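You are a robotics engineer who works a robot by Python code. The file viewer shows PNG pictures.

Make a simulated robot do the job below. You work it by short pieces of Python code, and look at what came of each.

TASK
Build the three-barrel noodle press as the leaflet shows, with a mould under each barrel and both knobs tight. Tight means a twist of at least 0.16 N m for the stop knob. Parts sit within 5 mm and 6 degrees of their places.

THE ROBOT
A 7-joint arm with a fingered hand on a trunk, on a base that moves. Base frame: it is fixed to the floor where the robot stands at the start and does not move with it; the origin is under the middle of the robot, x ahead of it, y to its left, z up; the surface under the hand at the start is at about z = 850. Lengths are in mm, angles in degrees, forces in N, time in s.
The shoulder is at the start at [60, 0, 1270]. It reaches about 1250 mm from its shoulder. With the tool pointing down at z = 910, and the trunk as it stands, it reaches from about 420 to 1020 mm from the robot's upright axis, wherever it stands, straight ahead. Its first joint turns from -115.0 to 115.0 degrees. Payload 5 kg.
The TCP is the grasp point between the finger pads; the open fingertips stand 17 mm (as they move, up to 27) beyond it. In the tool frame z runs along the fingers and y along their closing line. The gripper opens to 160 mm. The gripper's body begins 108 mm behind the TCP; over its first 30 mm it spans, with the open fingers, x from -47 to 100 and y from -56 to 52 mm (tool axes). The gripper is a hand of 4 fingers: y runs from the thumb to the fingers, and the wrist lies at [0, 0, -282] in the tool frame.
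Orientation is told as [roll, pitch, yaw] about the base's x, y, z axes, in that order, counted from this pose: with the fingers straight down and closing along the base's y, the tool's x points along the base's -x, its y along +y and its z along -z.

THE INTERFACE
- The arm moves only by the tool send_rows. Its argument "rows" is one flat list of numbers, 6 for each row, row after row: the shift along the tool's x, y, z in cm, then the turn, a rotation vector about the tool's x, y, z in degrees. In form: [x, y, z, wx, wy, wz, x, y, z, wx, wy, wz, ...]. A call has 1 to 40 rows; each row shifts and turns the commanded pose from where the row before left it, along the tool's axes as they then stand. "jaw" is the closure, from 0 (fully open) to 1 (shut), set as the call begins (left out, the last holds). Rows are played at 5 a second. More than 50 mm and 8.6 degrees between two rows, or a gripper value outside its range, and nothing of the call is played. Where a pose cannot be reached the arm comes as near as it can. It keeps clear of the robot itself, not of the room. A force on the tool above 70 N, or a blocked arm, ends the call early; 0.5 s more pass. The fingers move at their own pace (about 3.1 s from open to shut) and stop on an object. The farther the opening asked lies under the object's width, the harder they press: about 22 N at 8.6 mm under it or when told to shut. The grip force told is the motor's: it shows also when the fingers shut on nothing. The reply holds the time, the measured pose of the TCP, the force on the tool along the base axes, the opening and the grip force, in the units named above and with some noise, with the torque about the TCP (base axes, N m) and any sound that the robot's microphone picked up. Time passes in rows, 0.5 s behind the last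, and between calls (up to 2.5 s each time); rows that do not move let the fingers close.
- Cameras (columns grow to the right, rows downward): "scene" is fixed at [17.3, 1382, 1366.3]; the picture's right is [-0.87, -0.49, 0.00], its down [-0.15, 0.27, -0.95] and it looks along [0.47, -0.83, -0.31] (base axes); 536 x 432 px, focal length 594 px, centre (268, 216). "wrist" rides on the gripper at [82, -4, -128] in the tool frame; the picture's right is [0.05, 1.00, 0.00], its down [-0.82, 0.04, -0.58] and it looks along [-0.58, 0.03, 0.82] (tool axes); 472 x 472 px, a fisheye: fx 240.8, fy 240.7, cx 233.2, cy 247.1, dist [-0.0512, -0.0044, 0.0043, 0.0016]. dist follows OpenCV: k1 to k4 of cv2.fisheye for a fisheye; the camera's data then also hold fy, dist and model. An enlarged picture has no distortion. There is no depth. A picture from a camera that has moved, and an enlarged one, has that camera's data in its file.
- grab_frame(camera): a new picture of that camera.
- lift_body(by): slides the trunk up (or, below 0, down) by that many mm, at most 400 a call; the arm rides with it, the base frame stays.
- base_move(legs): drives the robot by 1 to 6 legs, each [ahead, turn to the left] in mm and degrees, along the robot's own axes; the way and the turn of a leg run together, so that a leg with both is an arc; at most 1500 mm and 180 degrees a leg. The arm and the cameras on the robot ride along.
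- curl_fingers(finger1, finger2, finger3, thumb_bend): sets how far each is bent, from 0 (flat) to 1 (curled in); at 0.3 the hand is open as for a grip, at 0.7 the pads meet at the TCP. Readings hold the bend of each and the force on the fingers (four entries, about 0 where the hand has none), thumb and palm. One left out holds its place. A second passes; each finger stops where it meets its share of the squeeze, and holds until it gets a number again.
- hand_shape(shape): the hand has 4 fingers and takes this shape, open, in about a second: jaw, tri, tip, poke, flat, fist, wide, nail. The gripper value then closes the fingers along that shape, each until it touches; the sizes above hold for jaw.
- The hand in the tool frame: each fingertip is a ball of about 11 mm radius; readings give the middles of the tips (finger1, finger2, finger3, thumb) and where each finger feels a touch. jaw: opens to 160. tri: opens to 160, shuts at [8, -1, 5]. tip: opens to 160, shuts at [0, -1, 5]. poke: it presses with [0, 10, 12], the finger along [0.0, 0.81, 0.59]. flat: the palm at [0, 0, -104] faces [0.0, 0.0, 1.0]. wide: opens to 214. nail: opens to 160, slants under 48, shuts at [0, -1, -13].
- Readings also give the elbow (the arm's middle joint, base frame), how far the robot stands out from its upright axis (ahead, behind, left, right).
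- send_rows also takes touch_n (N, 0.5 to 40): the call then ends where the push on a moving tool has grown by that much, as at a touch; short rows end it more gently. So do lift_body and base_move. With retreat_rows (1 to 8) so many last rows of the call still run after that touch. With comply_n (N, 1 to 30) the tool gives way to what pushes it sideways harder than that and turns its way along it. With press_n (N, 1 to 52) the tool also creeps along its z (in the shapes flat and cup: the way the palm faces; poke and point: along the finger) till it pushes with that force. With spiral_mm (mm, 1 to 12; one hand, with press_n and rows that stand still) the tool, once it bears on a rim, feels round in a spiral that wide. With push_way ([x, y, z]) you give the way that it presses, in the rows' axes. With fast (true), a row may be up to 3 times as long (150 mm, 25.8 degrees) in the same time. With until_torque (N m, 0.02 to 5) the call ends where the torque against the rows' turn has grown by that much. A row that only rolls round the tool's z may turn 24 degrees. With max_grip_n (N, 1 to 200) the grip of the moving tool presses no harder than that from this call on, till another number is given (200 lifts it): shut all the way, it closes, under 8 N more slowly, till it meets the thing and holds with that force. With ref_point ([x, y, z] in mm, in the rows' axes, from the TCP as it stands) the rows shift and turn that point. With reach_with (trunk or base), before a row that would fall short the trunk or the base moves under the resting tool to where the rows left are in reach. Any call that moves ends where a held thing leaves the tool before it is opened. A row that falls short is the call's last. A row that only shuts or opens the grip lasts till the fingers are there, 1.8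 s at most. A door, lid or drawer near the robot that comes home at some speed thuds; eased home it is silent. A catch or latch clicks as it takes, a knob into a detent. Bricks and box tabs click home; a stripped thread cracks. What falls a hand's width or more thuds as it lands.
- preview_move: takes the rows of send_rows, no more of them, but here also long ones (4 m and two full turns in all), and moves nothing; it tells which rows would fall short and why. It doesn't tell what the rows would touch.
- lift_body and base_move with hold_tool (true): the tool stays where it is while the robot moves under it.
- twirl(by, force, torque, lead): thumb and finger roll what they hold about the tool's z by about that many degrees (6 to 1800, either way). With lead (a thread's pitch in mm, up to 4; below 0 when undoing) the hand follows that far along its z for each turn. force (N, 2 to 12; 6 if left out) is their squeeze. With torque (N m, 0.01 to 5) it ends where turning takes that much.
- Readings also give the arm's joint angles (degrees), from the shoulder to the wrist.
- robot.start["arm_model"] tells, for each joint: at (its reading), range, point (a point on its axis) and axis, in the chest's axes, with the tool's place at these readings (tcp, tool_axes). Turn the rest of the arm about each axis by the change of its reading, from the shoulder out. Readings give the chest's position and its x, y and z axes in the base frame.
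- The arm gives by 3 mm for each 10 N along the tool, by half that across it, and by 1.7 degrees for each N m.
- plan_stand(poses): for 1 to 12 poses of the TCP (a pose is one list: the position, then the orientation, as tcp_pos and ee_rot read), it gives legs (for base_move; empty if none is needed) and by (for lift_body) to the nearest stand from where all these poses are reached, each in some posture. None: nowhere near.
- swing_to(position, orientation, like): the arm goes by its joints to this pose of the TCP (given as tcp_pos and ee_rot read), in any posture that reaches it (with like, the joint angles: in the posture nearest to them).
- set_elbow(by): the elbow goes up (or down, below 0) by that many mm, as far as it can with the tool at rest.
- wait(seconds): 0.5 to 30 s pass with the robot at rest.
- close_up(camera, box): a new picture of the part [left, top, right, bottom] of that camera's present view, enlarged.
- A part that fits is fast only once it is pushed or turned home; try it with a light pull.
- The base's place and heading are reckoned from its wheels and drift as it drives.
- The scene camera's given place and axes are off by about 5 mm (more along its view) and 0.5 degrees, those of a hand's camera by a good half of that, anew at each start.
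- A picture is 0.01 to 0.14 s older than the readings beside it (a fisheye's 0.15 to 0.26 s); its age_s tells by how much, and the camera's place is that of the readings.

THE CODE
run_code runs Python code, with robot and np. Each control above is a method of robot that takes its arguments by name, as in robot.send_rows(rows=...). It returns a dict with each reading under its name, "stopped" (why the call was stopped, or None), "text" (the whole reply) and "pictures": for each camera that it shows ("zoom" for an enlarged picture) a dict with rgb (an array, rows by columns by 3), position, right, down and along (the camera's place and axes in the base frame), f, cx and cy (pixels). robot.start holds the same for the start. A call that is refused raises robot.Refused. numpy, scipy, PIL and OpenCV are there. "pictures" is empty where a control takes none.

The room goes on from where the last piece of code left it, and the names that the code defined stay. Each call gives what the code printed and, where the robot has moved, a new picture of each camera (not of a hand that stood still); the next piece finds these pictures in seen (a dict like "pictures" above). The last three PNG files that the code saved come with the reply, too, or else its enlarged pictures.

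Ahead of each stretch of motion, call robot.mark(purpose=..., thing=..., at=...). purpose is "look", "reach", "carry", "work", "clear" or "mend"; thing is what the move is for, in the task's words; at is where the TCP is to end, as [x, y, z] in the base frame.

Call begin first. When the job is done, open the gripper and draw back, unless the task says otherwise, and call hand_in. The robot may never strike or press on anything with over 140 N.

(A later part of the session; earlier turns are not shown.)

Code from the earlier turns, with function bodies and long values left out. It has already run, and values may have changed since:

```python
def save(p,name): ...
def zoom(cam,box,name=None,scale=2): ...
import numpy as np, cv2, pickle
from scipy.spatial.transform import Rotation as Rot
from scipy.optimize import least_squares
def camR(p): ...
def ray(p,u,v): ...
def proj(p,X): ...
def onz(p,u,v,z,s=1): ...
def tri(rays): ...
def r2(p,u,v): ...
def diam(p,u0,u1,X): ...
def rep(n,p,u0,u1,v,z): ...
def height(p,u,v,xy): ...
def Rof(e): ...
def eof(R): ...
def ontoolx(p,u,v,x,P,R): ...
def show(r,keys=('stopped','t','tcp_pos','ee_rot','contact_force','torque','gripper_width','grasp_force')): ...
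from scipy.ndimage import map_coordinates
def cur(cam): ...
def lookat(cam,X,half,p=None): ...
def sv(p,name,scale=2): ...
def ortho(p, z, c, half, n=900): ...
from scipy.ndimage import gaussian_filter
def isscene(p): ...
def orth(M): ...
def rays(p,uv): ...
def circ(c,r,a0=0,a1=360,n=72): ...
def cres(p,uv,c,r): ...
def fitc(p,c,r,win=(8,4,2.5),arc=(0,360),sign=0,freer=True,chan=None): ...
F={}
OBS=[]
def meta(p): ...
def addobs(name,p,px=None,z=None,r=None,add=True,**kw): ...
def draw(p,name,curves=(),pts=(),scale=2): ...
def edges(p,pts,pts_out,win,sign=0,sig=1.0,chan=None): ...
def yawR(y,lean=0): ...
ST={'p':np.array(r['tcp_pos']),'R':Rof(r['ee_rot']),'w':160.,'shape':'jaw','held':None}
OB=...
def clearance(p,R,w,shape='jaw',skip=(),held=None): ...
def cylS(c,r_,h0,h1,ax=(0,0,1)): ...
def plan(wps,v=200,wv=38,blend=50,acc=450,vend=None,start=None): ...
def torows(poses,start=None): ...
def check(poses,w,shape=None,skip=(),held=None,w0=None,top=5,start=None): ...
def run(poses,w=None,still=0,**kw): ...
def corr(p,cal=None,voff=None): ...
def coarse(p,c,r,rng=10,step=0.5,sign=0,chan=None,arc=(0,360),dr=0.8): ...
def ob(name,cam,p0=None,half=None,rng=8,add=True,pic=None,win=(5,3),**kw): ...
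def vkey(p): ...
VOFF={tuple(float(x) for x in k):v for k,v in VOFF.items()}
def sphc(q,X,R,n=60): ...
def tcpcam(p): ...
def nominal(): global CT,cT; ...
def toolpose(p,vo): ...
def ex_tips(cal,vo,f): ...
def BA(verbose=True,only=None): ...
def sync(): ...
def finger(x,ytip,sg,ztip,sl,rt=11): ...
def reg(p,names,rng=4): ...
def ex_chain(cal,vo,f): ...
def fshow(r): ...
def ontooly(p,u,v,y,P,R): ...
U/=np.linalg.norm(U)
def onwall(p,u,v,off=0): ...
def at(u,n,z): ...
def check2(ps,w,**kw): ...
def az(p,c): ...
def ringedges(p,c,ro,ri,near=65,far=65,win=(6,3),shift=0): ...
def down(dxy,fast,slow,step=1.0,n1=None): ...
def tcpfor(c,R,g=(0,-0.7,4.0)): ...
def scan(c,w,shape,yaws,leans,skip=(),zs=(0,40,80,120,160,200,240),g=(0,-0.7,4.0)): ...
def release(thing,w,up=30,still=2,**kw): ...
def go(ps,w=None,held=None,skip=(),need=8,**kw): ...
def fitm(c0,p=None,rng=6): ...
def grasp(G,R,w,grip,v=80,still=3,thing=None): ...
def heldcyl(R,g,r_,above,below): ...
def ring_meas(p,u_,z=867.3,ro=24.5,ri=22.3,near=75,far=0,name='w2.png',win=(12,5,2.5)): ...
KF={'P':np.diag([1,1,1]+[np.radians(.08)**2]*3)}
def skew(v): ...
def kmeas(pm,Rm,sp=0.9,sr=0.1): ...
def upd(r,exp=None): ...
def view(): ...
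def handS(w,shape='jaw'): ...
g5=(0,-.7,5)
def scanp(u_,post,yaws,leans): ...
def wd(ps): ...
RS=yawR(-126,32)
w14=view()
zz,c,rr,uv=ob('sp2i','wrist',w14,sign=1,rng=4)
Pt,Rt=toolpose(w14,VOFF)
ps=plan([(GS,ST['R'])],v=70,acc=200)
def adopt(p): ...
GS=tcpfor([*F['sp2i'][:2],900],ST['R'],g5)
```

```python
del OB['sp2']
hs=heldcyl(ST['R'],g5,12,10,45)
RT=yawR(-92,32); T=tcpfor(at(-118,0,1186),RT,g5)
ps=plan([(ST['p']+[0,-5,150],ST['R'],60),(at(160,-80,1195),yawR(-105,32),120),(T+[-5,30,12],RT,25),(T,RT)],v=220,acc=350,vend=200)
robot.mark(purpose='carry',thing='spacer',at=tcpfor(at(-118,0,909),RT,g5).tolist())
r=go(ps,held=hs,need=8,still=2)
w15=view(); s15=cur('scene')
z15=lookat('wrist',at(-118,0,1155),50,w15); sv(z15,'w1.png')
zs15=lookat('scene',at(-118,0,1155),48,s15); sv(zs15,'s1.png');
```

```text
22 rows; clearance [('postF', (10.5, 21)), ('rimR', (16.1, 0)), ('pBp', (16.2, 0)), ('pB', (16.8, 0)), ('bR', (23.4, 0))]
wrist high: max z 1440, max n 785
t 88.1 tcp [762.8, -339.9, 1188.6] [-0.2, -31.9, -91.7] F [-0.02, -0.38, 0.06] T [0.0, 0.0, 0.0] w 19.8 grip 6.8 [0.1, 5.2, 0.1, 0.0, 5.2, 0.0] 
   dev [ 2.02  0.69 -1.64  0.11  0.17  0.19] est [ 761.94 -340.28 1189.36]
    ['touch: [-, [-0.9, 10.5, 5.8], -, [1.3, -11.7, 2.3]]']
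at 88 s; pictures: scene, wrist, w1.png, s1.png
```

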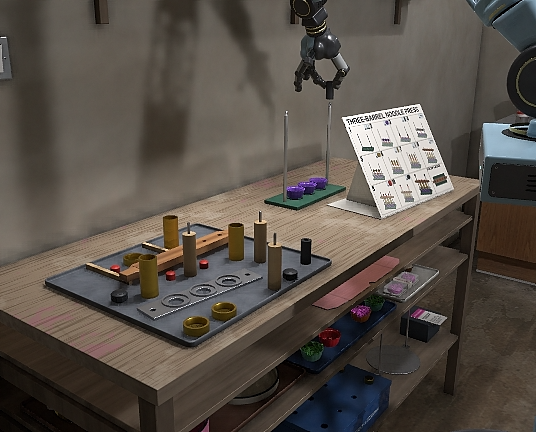

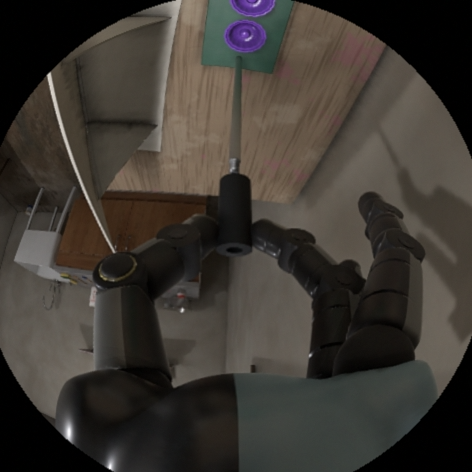

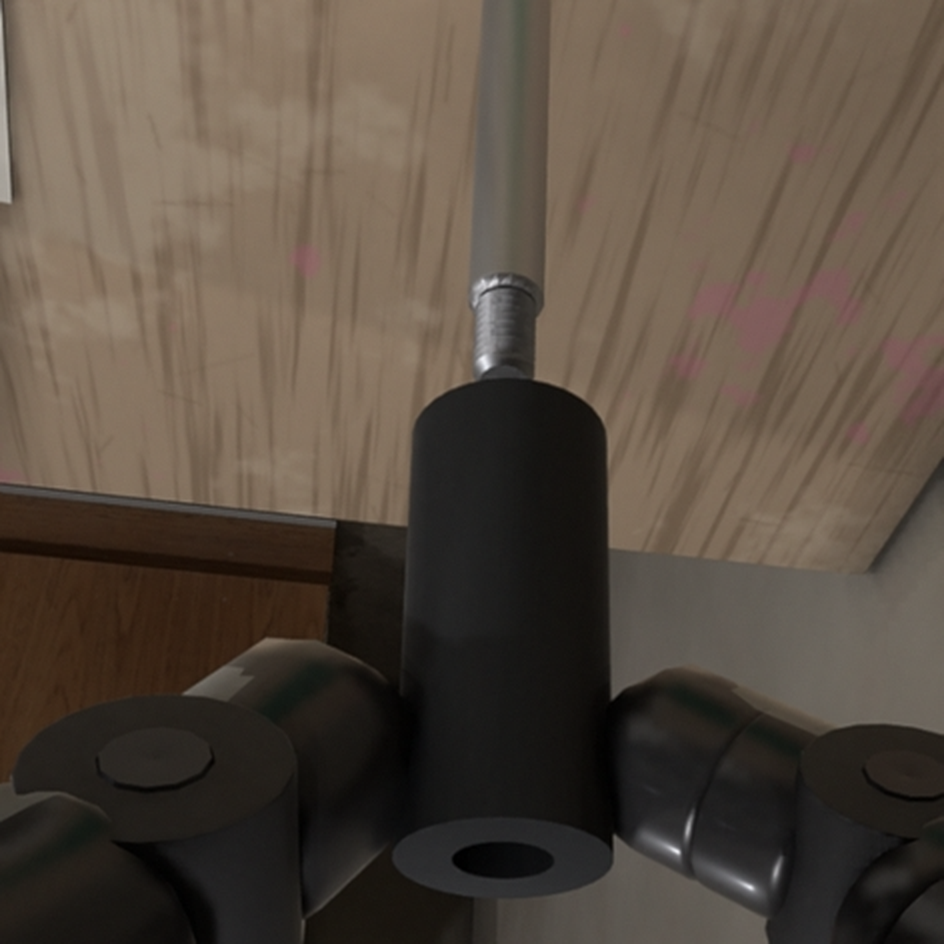

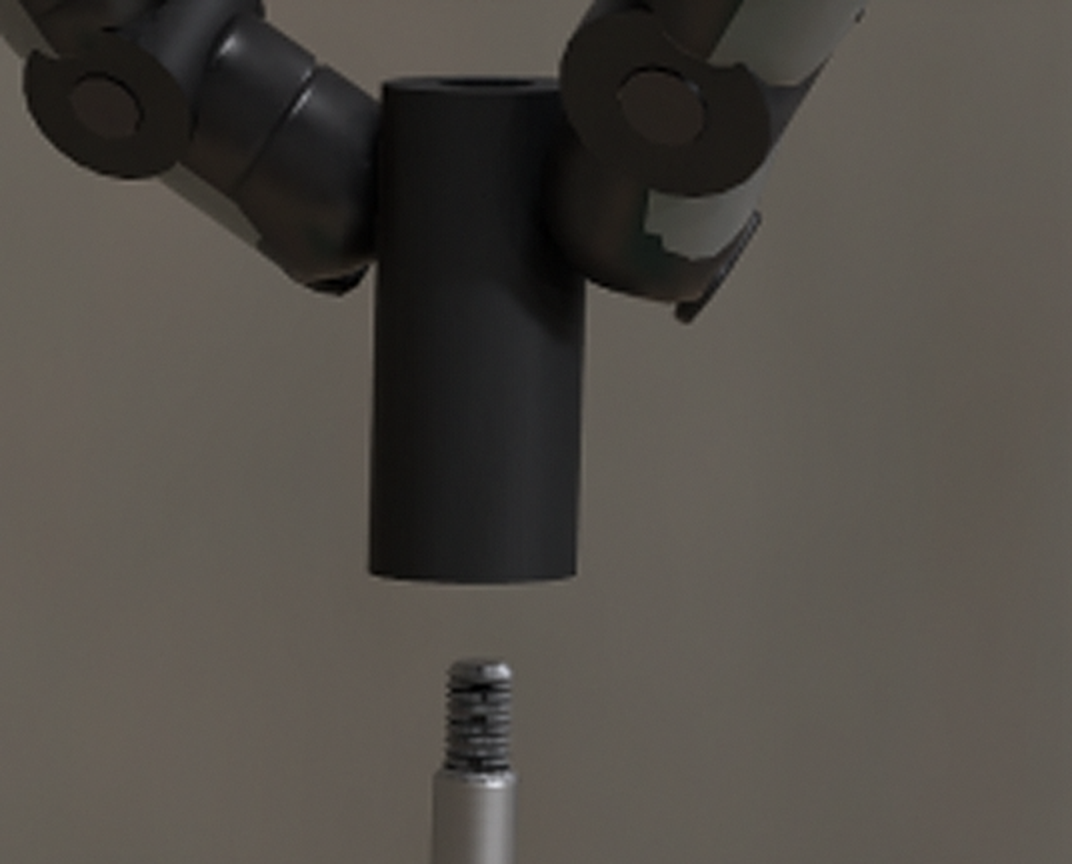

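```python
def edges_i(p,pts,out,win,sign=0,chan=None,sig=1.0):
    a=proj(p,pts); t=np.gradient(a,axis=0); n=np.c_[t[:,1],-t[:,0]]; n/=np.linalg.norm(n,axis=1,keepdims=True)+1e-9
    n*=np.sign(((proj(p,out)-a)*n).sum(1))[:,None]
    s=np.arange(-win,win+.01,.25); q=a[:,None,:]+s[None,:,None]*n[:,None,:]
    im=p['rgb'].astype(float)
    if chan is not None: im=(im@np.array(chan,float))[...,None]
    im=gaussian_filter(im,(sig,sig,0)); H,Wd=im.shape[:2]
    v=np.stack([map_coordinates(im[...,c],[q[...,1]-.5,q[...,0]-.5],order=3,mode='nearest') for c in range(im.shape[2])],-1)
    g=np.gradient(v,axis=1)*4; m=np.linalg.norm(g,axis=2)
    if sign: m=m*(np.sign(g.sum(2))==sign)
    i=m.argmax(1); k=np.arange(len(a)); ok=(i>0)&(i<len(s)-1); i=np.clip(i,1,len(s)-2)
    y0,y1,y2=m[k,i-1],m[k,i],m[k,i+1]; off=np.clip(0.5*(y0-y2)/(y0-2*y1+y2-1e-9),-.5,.5)*.25
    e=q[k,i]+off[:,None]*n
    ok&=(e[:,0]>2)&(e[:,0]<Wd-2)&(e[:,1]>2)&(e[:,1]<H-2)&(y1>1.0)
    return e,n,ok
def axis(tx,ty): a=np.array([np.tan(np.radians(tx)),np.tan(np.radians(ty)),1]); return a/np.linalg.norm(a)
def basis(q,B,a):
    d=q['position']-B; d=d-a*(d@a); D=np.linalg.norm(d); e1=d/D; return e1,np.cross(a,e1),D
def sil(q,B,a,r_,h0,h1,side,n=20):
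    e1,e2,D=basis(q,B,a); c=r_/D; o=c*e1+side*np.sqrt(1-c*c)*e2; P_=B+np.outer(np.linspace(h0,h1,n),a)+r_*o; return P_,P_+o
def arc(q,B,a,r_,h,a0,a1,n=30):
    e1,e2,D=basis(q,B,a); t=np.radians(np.linspace(a0,a1,n)); o=np.outer(np.cos(t),e1)+np.outer(np.sin(t),e2); P_=B+a*h+r_*o; return P_,P_+o*.5
def fitmodel(pics,fn,x0,sig0,wins=(8,4,2),names=None,label=''):
    """fn(x,q)-> list of ((pts,out),sign,chan); sig0: prior widths"""
    qs=[corr(p) for p in pics]; x=np.array(x0,float); x0=x.copy(); sig0=np.array(sig0,float)
    for w in wins:
        E=[[edges_i(q,*c,w,sg,ch) for c,sg,ch in fn(x,q)] for q in qs]
        def res(x,parts=False):
            o=[]
            for q,Eq in zip(qs,E):
                for (c,sg,ch),(e,n,ok) in zip(fn(x,q),Eq): o.append((((e-proj(q,c[0]))*n).sum(1))[ok])
            if parts: return o
            o=np.concatenate(o)/0.6; return np.r_[np.sign(o)*np.sqrt(2*np.log1p(o*o/2))*.6,(x-x0)/sig0]
        s=least_squares(res,x); x=s.x
    sd=np.sqrt(np.diag(np.linalg.pinv(s.jac.T@s.jac)))
    print(label,x,'+-',sd,[(len(e),round(float(np.median(np.abs(e))),2)) if len(e) else 0 for e in res(x,True)])
    DR.append([(p,[c[0] for c,_,_ in fn(x,q)],[e[ok] for e,n,ok in Eq]) for p,q,Eq in zip(pics,qs,E)])
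    return x
DR=[]
def drawfits(p,name):
    cs=[];ps_=[]
    for d in DR:
        for pp,c,e in d:
            if pp is p: cs+=c; ps_+=[k for k in e if len(k)]
    draw(p,name,cs,ps_)
def postfn(x,q):
    B=np.array([x[0],x[1],x[2]]); a=axis(0,0); o=[]
    for sd in(-1,1):
        o.append((sil(q,B,a,x[3],-40,-3,sd),0,None)); o.append((sil(q,B,a,x[3]*.77,3,10,sd,8),0,None))
    o.append((arc(q,B,a,x[3],-0.9,-60,60,16),1 if False else 0,None))
    return o
def spacerfn(x,q):
    B=x[:3]; a=axis(x[3],x[4]); r_=x[5]; o=[(sil(q,B,a,r_,2,28,sd),1,None) for sd in(-1,1)]+[(arc(q,B,a,r_,0,-70,70),1,None)]
    if not isscene(q): o+=[(arc(q,B,a,r_,x[6],-80,80),-1,None),(arc(q,B,a,5.36,x[6],0,350),1,None)]
    else: o+=[(arc(q,B,a,r_,x[6],-60,20),0,None)]
    return o
qw,qs_=corr(z15),corr(zs15)
pt0=tri([r2(qw,507,298),r2(qs_,475,775)]); print(pt0)
sb0=tri([r2(qw,510,432),r2(qs_,473,573)]); print(sb0)
xp=fitmodel([z15,zs15],postfn,[*pt0[0],4.95],[3,3,3,.2],wins=(4,2),label='post')
xs=fitmodel([z15,zs15],spacerfn,[*sb0[0],0,0,12,55],[3,3,3,3,3,.3,1],label='spacer')
drawfits(z15,'w1.png'); drawfits(zs15,'s1.png'); print(xp[:3]-xs[:3])
```

```text
(array([ 759.73, -343.41, 1116.76]), [0.48, 0.48])
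(array([ 760.38, -341.35, 1139.87]), [0.17, 0.17])
post [ 759.4  -341.78 1117.43    4.78] +- [0.04 0.19 0.09 0.04] [(20, 0.08), (7, 0.08), (16, 0.35), (8, 0.52), (2, 1.08), (4, 0.17), (8, 0.8), (2, 1.42), (6, 0.7), (11, 0.46)]
spacer [ 760.18 -340.34 1139.91    0.68   -0.61   11.8    56.43] +- [0.06 0.14 0.05 0.08 0.22 0.03 0.07] [(20, 0.54), (10, 0.5), (8, 0.69), (28, 0.07), (30, 0.07), (19, 0.81), (20, 0.27), (30, 0.24), (19, 0.17), 0]
[ -0.77  -1.45 -22.48]
at 88 s; pictures: w1.png, s1.png
```

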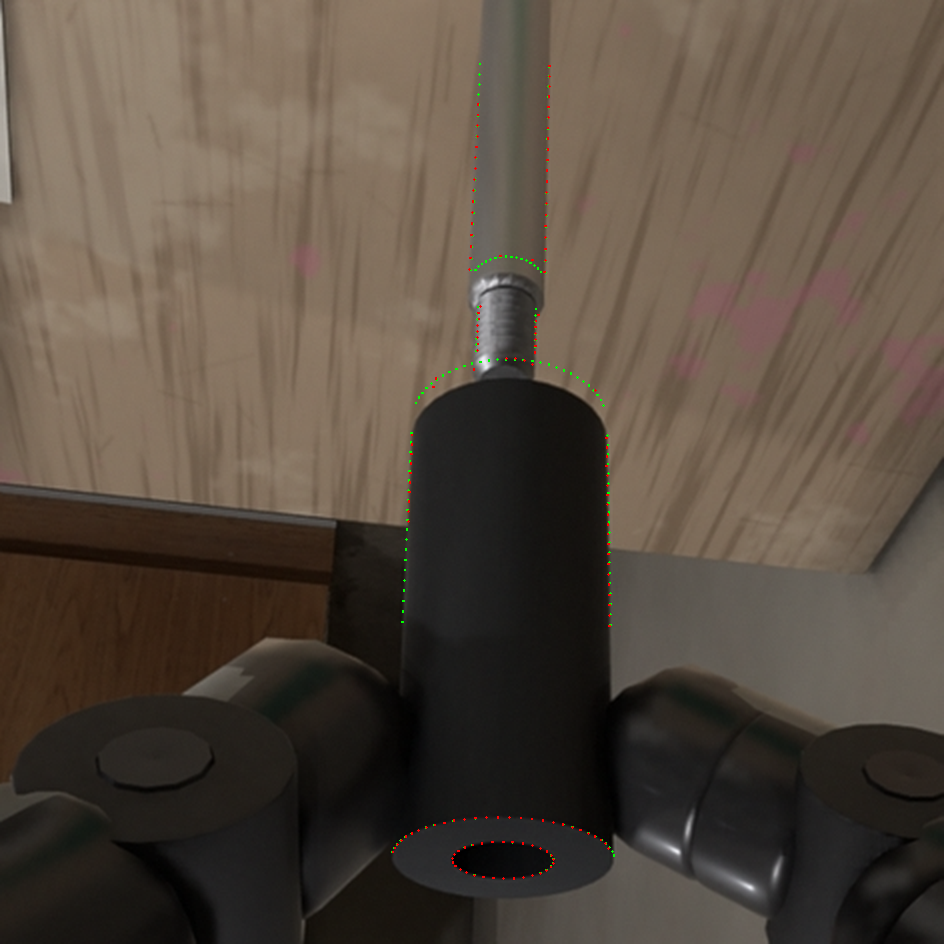

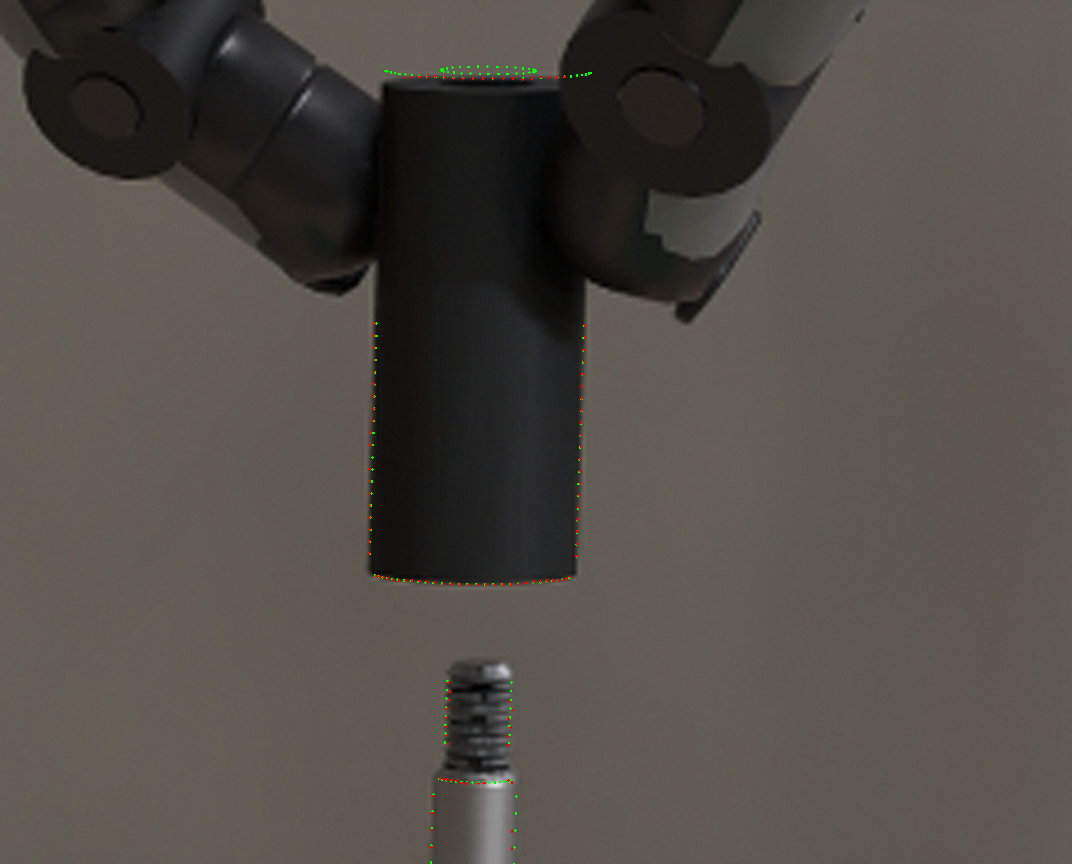

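```python
def isscene(p): return abs(p['position'][1]-1382)<40
def joint(*fns):
    """fns: (fn, n params); the last three params shift the model for the scene camera"""
    def fn(x,q):
        o=[];i=0; d=x[-3:] if isscene(q) else np.zeros(3)
        for f,n in fns:
            y=x[i:i+n].copy(); y[:3]+=d; o+=f(y,q); i+=n
        return o
    return fn
def postfn(x,q):
    B=np.array([x[0],x[1],x[2]]); a=axis(0,0); o=[]
    for sd in(-1,1): o.append((sil(q,B,a,x[3],-40,-3,sd),0,None))
    o.append((arc(q,B,a,x[3],-0.9,-60,60,16),0,None))
    return o
def spacerfn(x,q):
    B=x[:3]; a=axis(x[3],x[4]); r_=x[5]; o=[(sil(q,B,a,r_,2,28,sd),1,None) for sd in(-1,1)]+[(arc(q,B,a,r_,0,-70,70),1,None)]
    if not isscene(q): o+=[(arc(q,B,a,r_,x[6],-80,80),-1,None),(arc(q,B,a,5.36,x[6],0,350),1,None)]
    else: o+=[(arc(q,B,a,r_,x[6],-60,20),-1,None)]
    return o
DR.clear()
x=fitmodel([z15,zs15],joint((postfn,4),(spacerfn,7)),[759.7,-344,1117.4,4.95, 760.3,-342.8,1140,0,0,12,55, 0,0,0],[2,2,2,.2, 2,2,2,2,2,.2,.5, 1.5,1.5,1.5],wins=(8,5,3,2))
drawfits(z15,'w1.png'); drawfits(zs15,'s1.png'); print(x[:3]-x[4:7], 'grip centre',ST['p']+ST['R']@g5)
```

```text
[ 759.34 -345.77 1116.46    4.94  760.33 -346.17 1137.86    0.56    0.33   11.98   56.54    1.62    1.7     1.71] +- [0.04 0.28 0.22 0.04 0.06 0.28 0.22 0.09 0.24 0.03 0.09 0.64 1.34 0.18] [(20, 0.09), (17, 0.26), (11, 0.22), (20, 0.21), (20, 1.2), (30, 0.31), (29, 0.2), (30, 0.26), 0, (5, 0.32), (16, 0.24), (20, 0.22), (20, 0.26), (30, 0.27), (28, 0.44)]
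[ -0.99   0.4  -21.4 ] grip centre [ 761.62 -342.79 1185.07]
at 88 s; pictures: w1.png, s1.png
```

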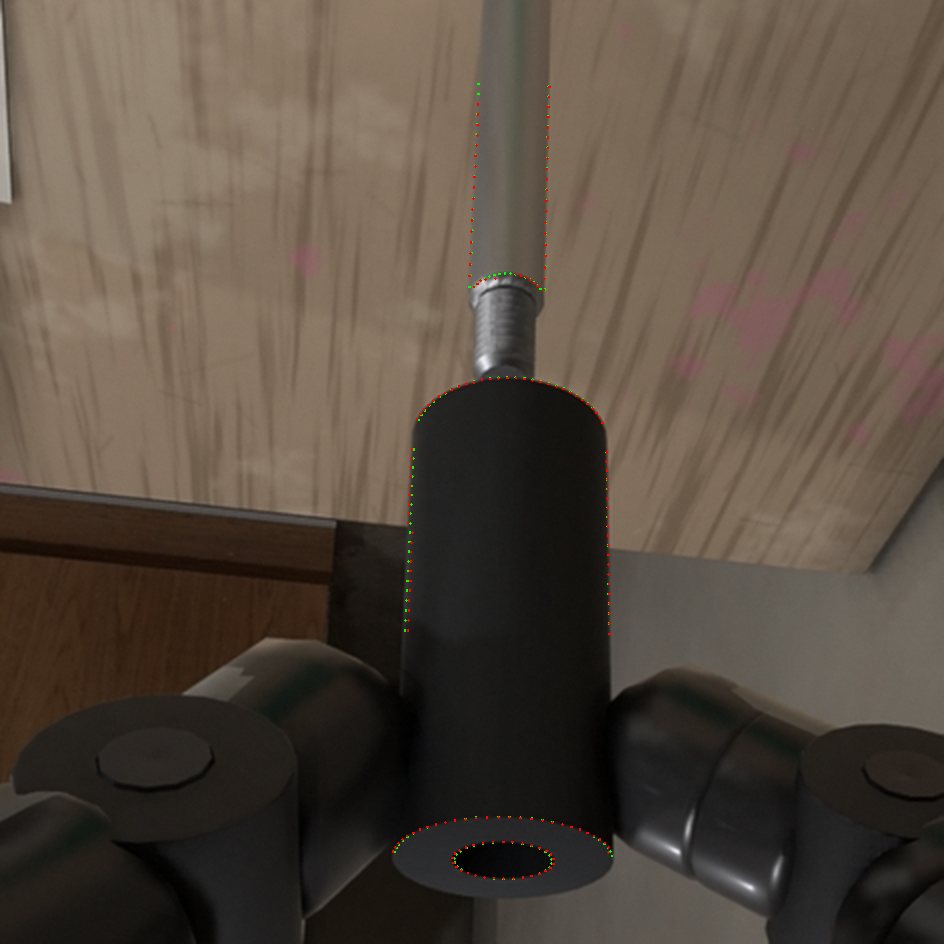

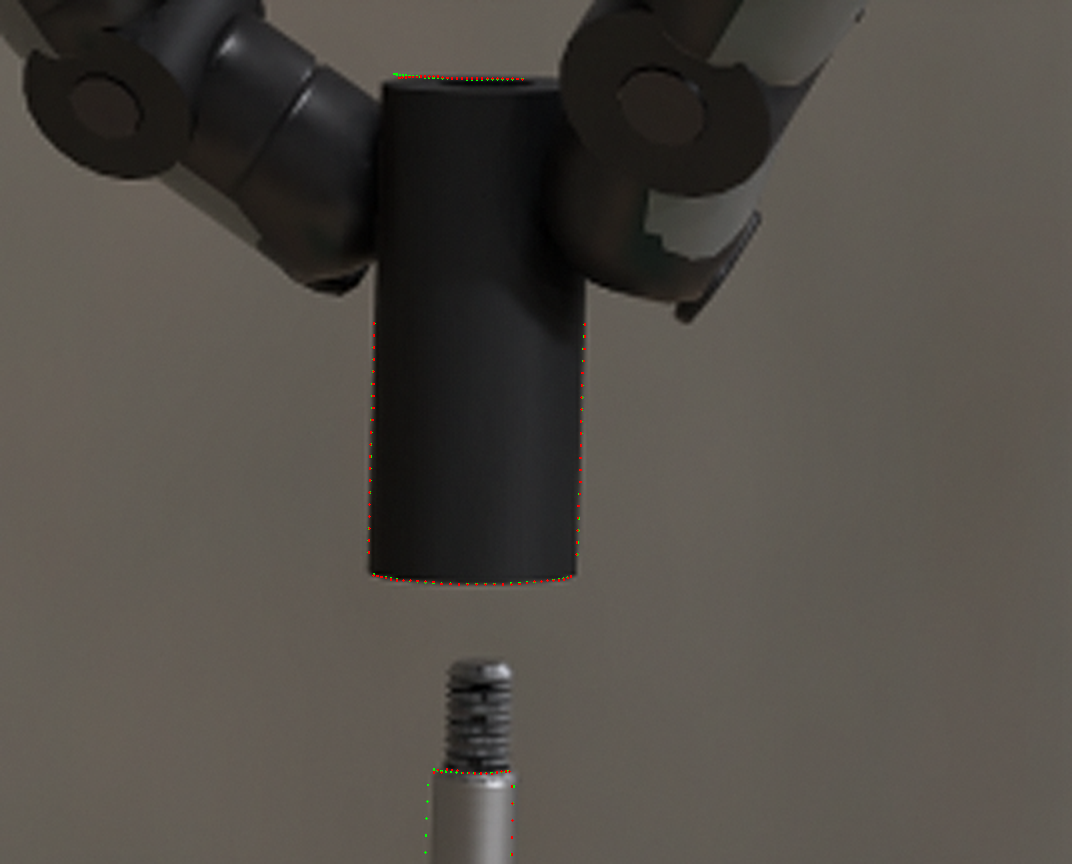

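```python
def postfn(x,q):
    B=np.array([x[0],x[1],x[2]]); a=axis(0,0); o=[]
    for sd in(-1,1): o.append((sil(q,B,a,x[3],-30,-2,sd),0,None))
    o.append((arc(q,B,a,x[3],0,-55,55,16),-1,None))
    return o
def initpts(pairs,q1,q2,sig=1.5):
    """pairs of (wrist px, scene px) at 2x; returns points and scene offset"""
    X0=np.array([tri([r2(q1,*a),r2(q2,*b)])[0] for a,b in pairs])
    def f(x):
        X=x[:-3].reshape(-1,3); return np.r_[(proj(q1,X)*2-[a for a,b in pairs]).ravel(),(proj(q2,X+x[-3:])*2-[b for a,b in pairs]).ravel(),x[-3:]/sig]
    s=least_squares(f,np.r_[X0.ravel(),0,0,0]); print('init',s.x,'res',np.abs(s.fun[:-3]).max()); return s.x[:-3].reshape(-1,3),s.x[-3:]
X,d=initpts([((507,297),(475,781)),((510,433),(473.5,573)),((503,858),(488,85))],qw,qs_)
DR.clear()
x=fitmodel([z15,zs15],joint((postfn,4),(spacerfn,7)),[*X[0],4.9, *X[1],*np.degrees((X[2]-X[1])[:2]/55),12,55, *d],[2,2,2,.2, 2,2,2,2,2,.2,.5, 1.5,1.5,1.5],wins=(3,2.5,2))
drawfits(z15,'w1.png'); drawfits(zs15,'s1.png'); print(x[:3]-x[4:7])
```

```text
init [ 759.53 -343.49 1116.75  760.07 -341.1  1140.53  760.86 -342.25 1195.44    0.4     0.25   -0.81] res 1.6486570629019752
 [ 759.35 -343.46 1116.53    4.85  760.21 -342.96 1140.53    0.64   -0.28   11.91   54.9     0.86    0.63   -0.82] +- [0.04 0.31 0.21 0.04 0.05 0.27 0.21 0.08 0.23 0.03 0.09 0.63 1.34 0.17] [(20, 0.12), (19, 0.31), (5, 0.48), (20, 0.1), (9, 0.11), (30, 0.06), (29, 0.06), (30, 0.18), (4, 1.65), (5, 0.33), (10, 0.15), (20, 0.23), (20, 0.22), (30, 0.21), (29, 0.45)]
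[ -0.86  -0.5  -24.  ]
at 88 s; pictures: w1.png, s1.png
```

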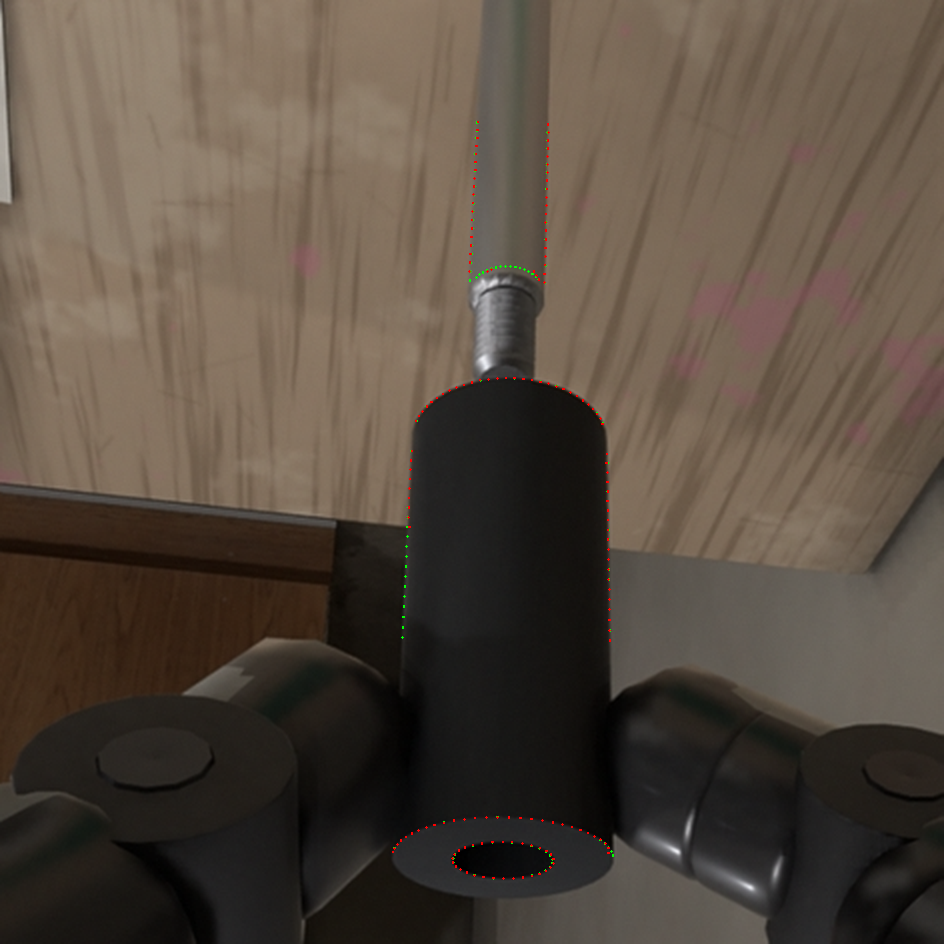

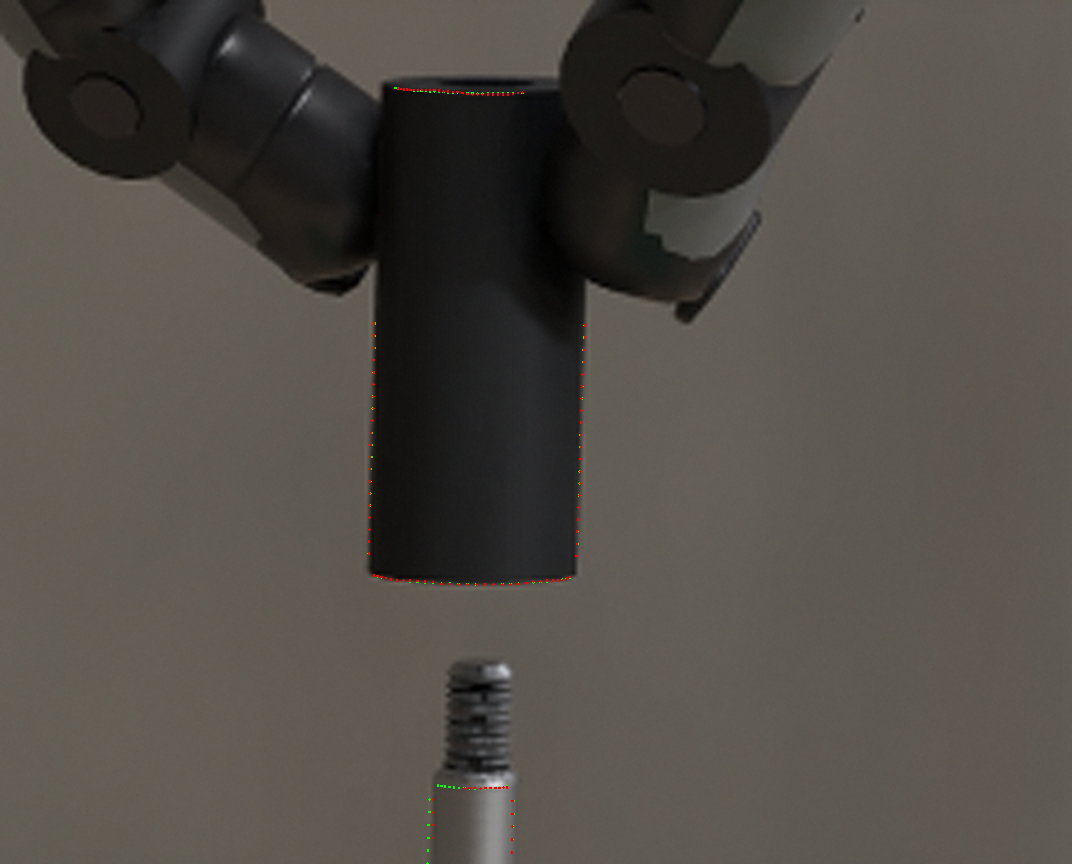

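```python
def insert(B,tilt,Tb,fast,slow,step=1.5,lead=0.55,n1=None):
    """held part's bottom B with tilt -> upright over Tb (xy), going down; returns poses"""
    a=axis(*tilt); rv=np.cross(a,[0,0,1]); p0,R_=ST['p'].copy(),ST['R']; B=np.array(B,float); d=np.array([Tb[0]-B[0],Tb[1]-B[1],0])
    n1=n1 or max(2,int(np.ceil(fast/4.5))); out=[]
    def pose(s,dz):
        Q=Rot.from_rotvec(rv*s).as_matrix(); return (B+Q@(p0-B)+d*s-[0,0,dz],Q@R_)
    for k in range(1,n1+1): out.append(pose(min(1,k/n1/lead),fast*k/n1))
    for k in range(1,int(round(slow/step))+1): out.append(pose(1,fast+k*step))
    return out
ps=insert(x[4:7],x[7:9],x[4:6]+[-0.95,-0.9],7,33,step=3,n1=3,lead=.9)
r=run(ps,touch_n=2.5)
sv(lookat('scene',at(-118,0,1125),48),'s1.png');
```

```text
t 91.3 tcp [763.3, -340.1, 1149.4] [0.6, -32.1, -92.1] F [-0.6, -1.4, -0.8] T [0.03, 0.01, 0.02] w 17.8 grip 7.6 [0.0, 5.9, 0.1, 0.0, 6.0, 0.0] 
   dev [2.39 0.73 0.08 0.08 0.05 0.1 ] est [ 761.62 -340.61 1149.33]
    ['touch: [-, [-0.3, 11.1, 6.1], -, [0.7, -10.9, 4.0]]']
at 91 s; pictures: scene, wrist, s1.png
```

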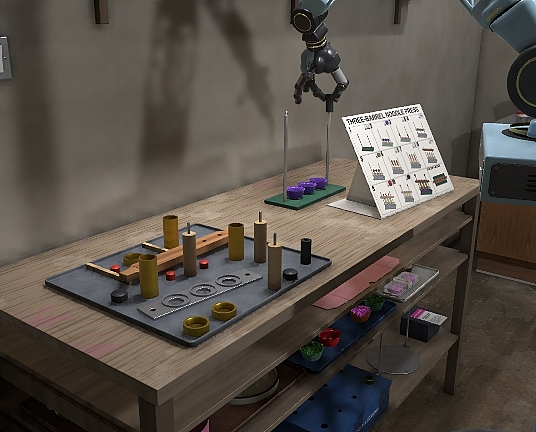

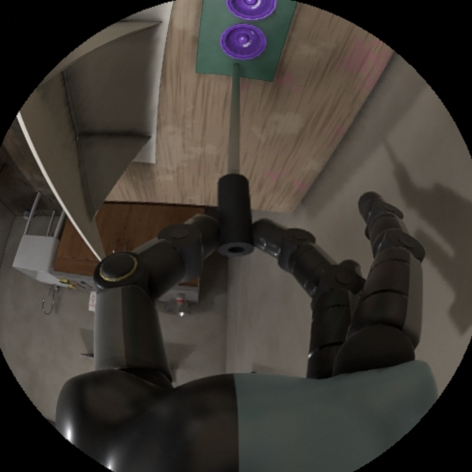

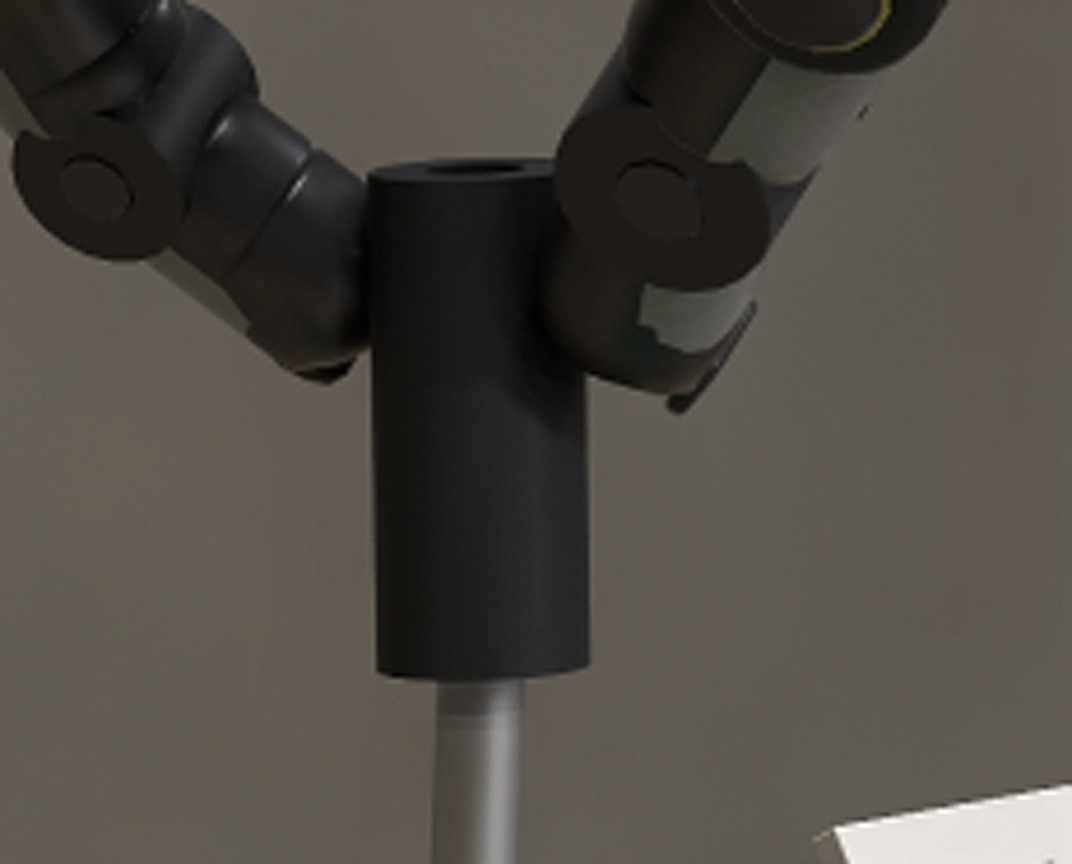

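```python
p0=ST['p'].copy(); R_=ST['R']; Lz=1100.5-864.3
ps=[(p0+[-0.7,-0.2,-3],R_),(p0+[-1.2,-0.4,-9],R_)]
st=ps[-1]; ps2=plan([(p0+[-1.2,-0.4,-(Lz-4)],R_)],v=90,acc=150,vend=100,start=st)
check(ps+ps2,20,skip=('postF','floor'))
r=run(ps+ps2,comply_n=1.5,still=0)
sv(lookat('scene',at(-118,0,900),55),'s1.png'); z=zoom('wrist',[170,140,300,270],'w1.png')
```

```text
18 rows; clearance [('m2', (21.3, 17)), ('postN', (28.9, 17)), ('gbase', (32.8, 17)), ('m1', (68.5, 17)), ('m0', (68.5, 17))]
t 95.3 tcp [762.0, -341.2, 915.9] [0.7, -32.1, -92.2] F [-0.7, 0.4, 0.0] T [-0.02, -0.01, 0.02] w 17.3 grip 6.2 [0.0, 5.8, 0.0, 0.1, 6.3, 0.0] 
   dev [ 1.58 -0.19 -1.23  0.06 -0.04  0.03] est [ 761.2  -341.08  916.55]
    ['touch: [-, [-0.3, 10.1, 6.9], -, [1.6, -12.0, 4.1]]']
at 95 s; pictures: scene, wrist, s1.png, w1.png
```

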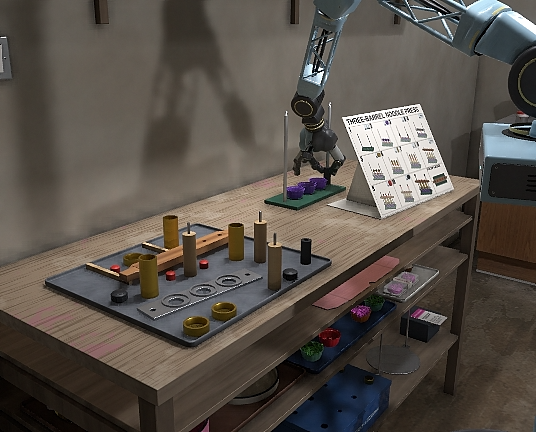

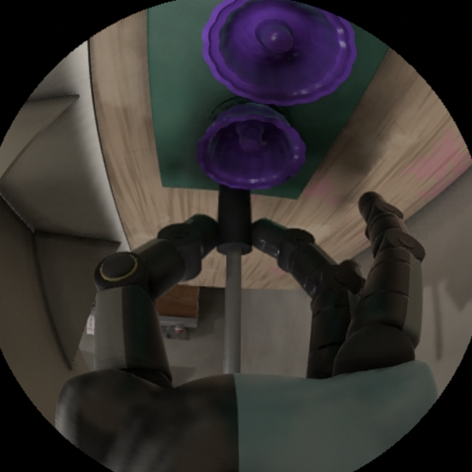

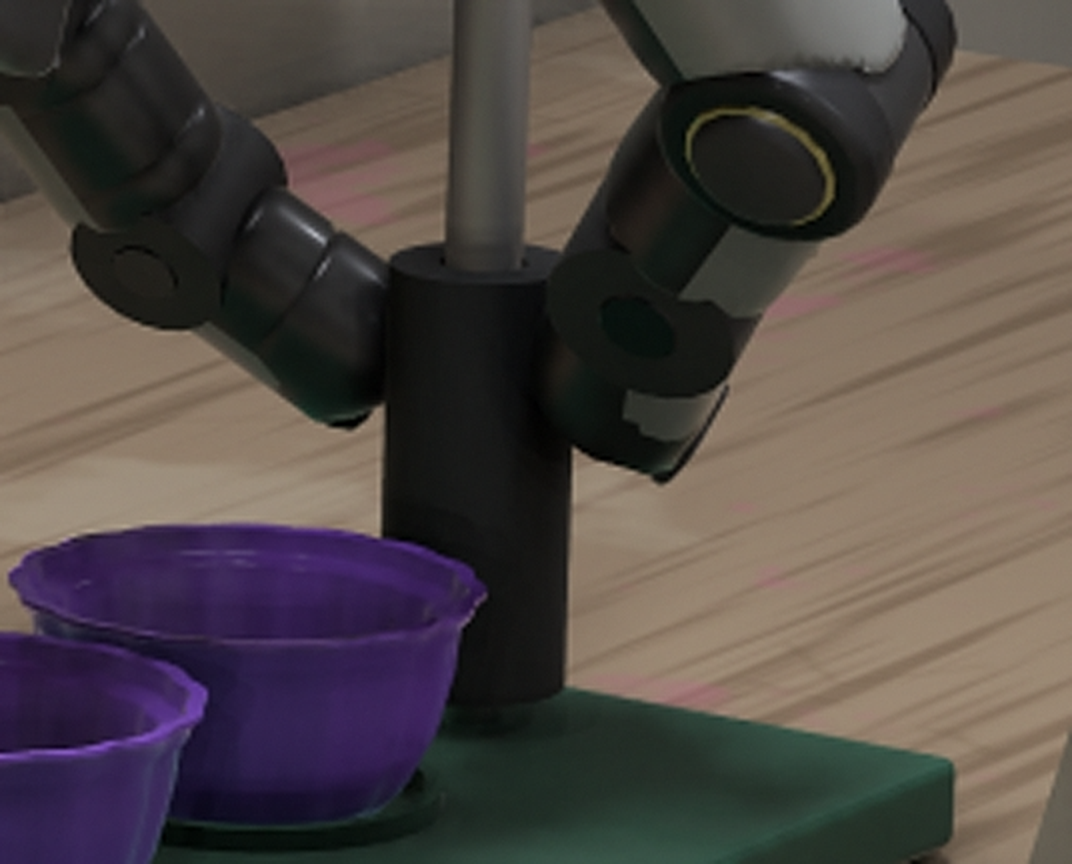

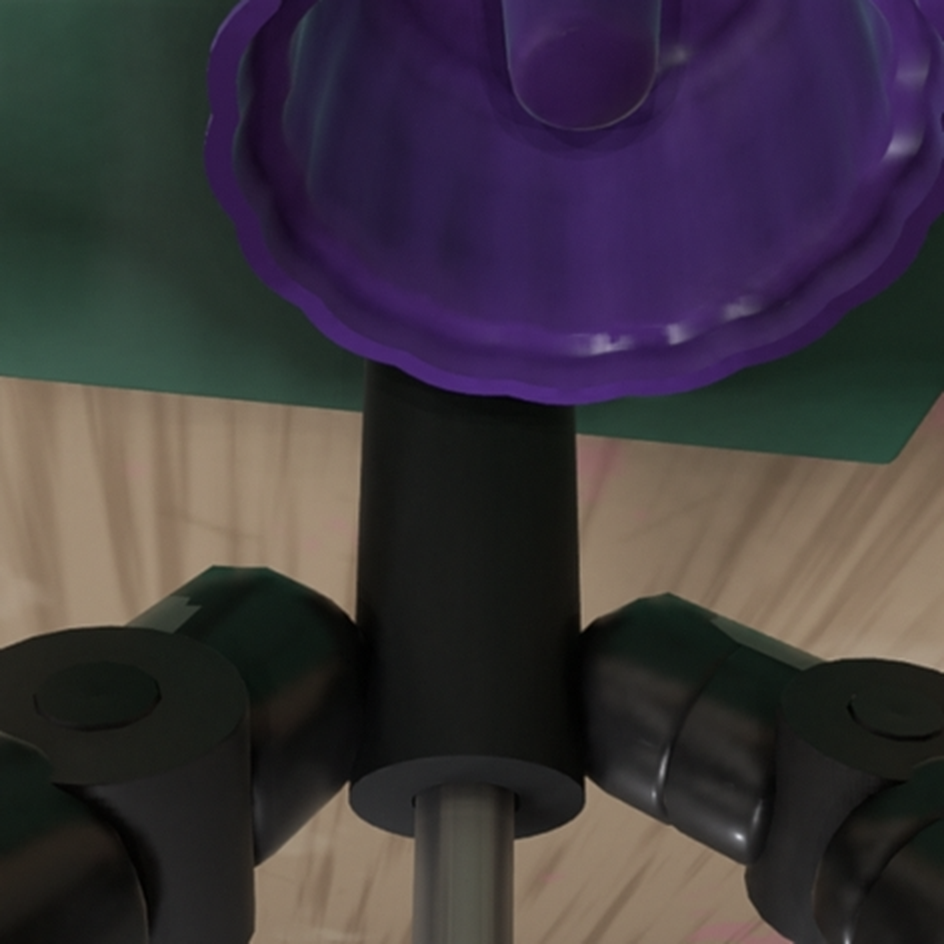

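```python
r=run([(ST['p']+[0,0,-k],ST['R']) for k in (1.5,3,4,5,6,7)],touch_n=2.5)
OB['spF']=(*at(-118,0,0)[:2],12,864,919.5)
p0=ST['p'].copy()
ps=[(p0,ST['R'])]*2+plan([(p0+U*12+[0,0,40],ST['R'],20),(at(-85,-10,1165),yawR(-90,30),60),(at(60,-70,1185),yawR(-80,25),60),(at(230,-120,1130),yawR(-65,28))],v=220,acc=350)
wd(ps)
robot.mark(purpose='clear',thing='spacer',at=ps[-1][0].tolist())
r=go(ps,44,skip=('spF','postF'),need=12)
print(sorted((round(v,1),k) for k,v in clearance(ST['p'],ST['R'],160,'jaw').items())[:3])
sv(lookat('scene',at(-50,0,900),100),'s1.png')
OB['sp1']=(*F['sp1i'][:2],12,854,909.6)
scan([*OB['sp1'][:2],900],40,'jaw',range(-75,-30,5),(32,),skip=('sp1',),zs=(0,30,60),g=g5)
```

```text
t 97.1 tcp [761.4, -341.0, 912.0] [0.7, -32.1, -92.2] F [0.4, -0.3, 1.2] T [0.0, 0.03, 0.01] w 17.3 grip 7.1 [0.0, 6.5, 0.0, 0.0, 6.6, 0.0] STOP: stopped in row 6: the force on the tool changed by as much as was asked; the commanded pos
   dev [ 0.2   0.08  2.45  0.05 -0.02  0.02] est [ 761.28 -341.04  911.96]
    ['touch: [-, [-0.2, 9.9, 5.4], -, [1.6, -11.9, 3.7]]']
wrist dist [742. 742. 740. 736. 730. 725. 722. 722. 721. 707. 683. 659. 634. 609. 585. 564. 549. 541. 537.]
19 rows; clearance [('m2', (18.7, 0)), ('postN', (24.5, 13)), ('gbase', (30.1, 0)), ('leaf', (51.6, 13)), ('m1', (63.4, 0))]
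wrist high: max z 1433, max n 754
t 102.6 tcp [683.8, 17.6, 1129.6] [0.3, -28.0, -65.1] F [0.0, 1.1, 1.1] T [-0.01, 0.02, 0.0] w 42.1 grip 0.0 [0.0, 0.0, 0.1, 0.0, 0.0, 0.1] 
   dev [-2.05  0.25 -0.4   0.11 -0.24  0.04] est [ 684.73   17.45 1129.76]
[(np.float64(123.0), 'postN'), (np.float64(126.0), 'leaf'), (np.float64(245.6), 'floor')]
lean 32 -75:7pB -70:12pB -65:12pB -60:14pB -55:15pB -50:18pB -45:21pB -40:21k1 -35:21k1
at 103 s; pictures: scene, wrist, s1.png
```

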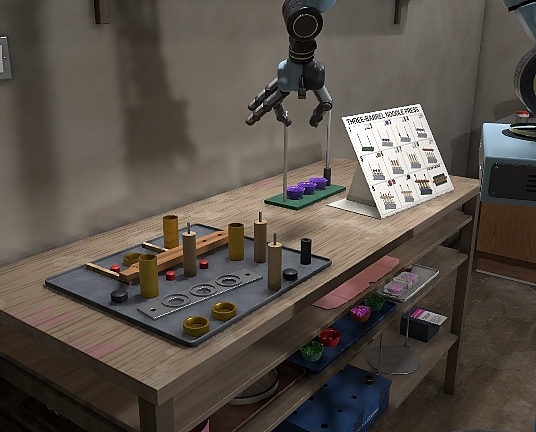

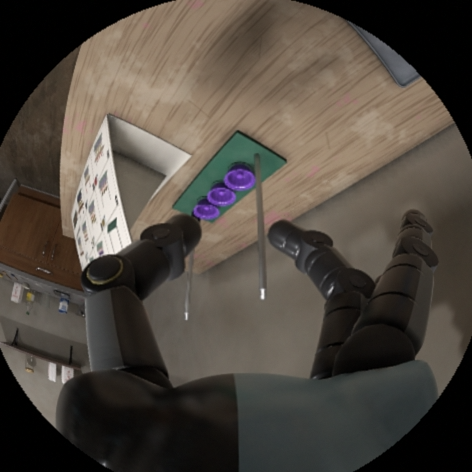

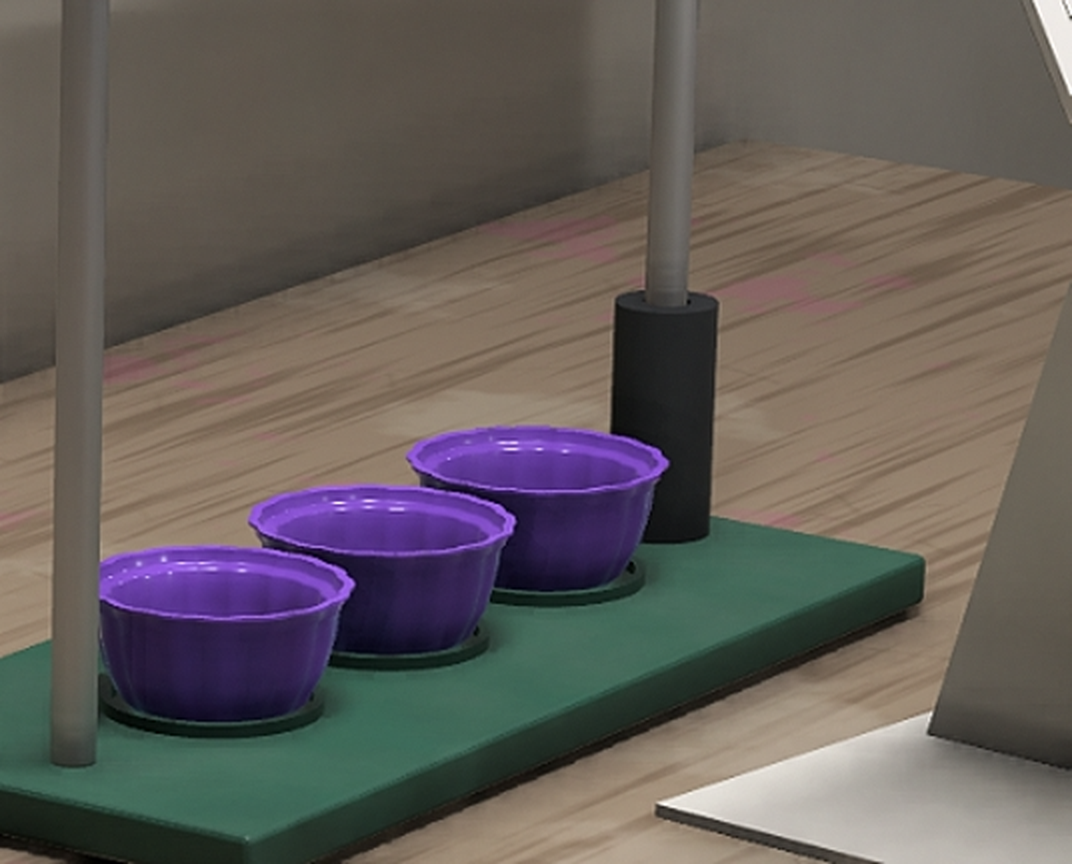

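```python
RS=yawR(-55,32); GS=tcpfor([*F['sp1i'][:2],900],RS,g5)
robot.mark(purpose='reach',thing='spacer',at=GS.tolist())
r=upd(robot.hand_shape(shape='jaw'),(ST['p'],ST['R']))
ps=plan([(GS+[15,-25,130],RS,70),(GS+[0,0,30],RS)],v=150,acc=300,vend=150)
wd(ps)
r=go(ps,42,need=9,still=2)
w16=view()
zz,c,rr,uv=ob('sp1i','wrist',w16,sign=1,rng=4); draw(zz,'w1.png',[circ(c,rr),circ(c,12)],[uv])
reg(w16,['plH0'])
```

```text
t 103.5 tcp [684.0, 17.3, 1129.6] [0.4, -28.0, -65.0] F [0.3, 0.2, 0.0] T [-0.03, 0.03, -0.02] w 159.9 grip 0.0 [0.1, 0.0, 0.0, 0.1, 0.0, 0.1] 
   dev [-0.73 -0.15 -0.16  0.1  -0.21  0.16] est [ 684.67   17.44 1129.75]
wrist dist [531. 520. 504. 489. 476. 464. 454. 447. 441. 438. 438. 440. 443. 446. 448. 449.]
16 rows; clearance [('sp1', (17.1, 15)), ('pBp', (27.0, 15)), ('pB', (27.2, 15)), ('pA', (42.7, 15)), ('pAp', (45.2, 15))]
t 107.3 tcp [542.4, 262.9, 935.0] [0.0, -32.3, -55.0] F [-0.08, 0.35, -0.59] T [0.03, 0.0, 0.05] w 42.3 grip 0.0 [0.0, 0.0, 0.0, 0.0, 0.1, 0.0] 
   dev [ 0.09 -1.68  0.76 -0.25 -0.17  0.  ] est [542.39 263.61 934.49]
sp1i     [541.25 261.43 909.62] d=11.00 n=72 sd=0.10 off [-2.   -0.58]
plH0     [613.65 391.52 860.38] d=12.04 n=59 sd=0.42 off [-1.86 -1.49]
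at 107 s; pictures: scene, wrist, w1.png
```

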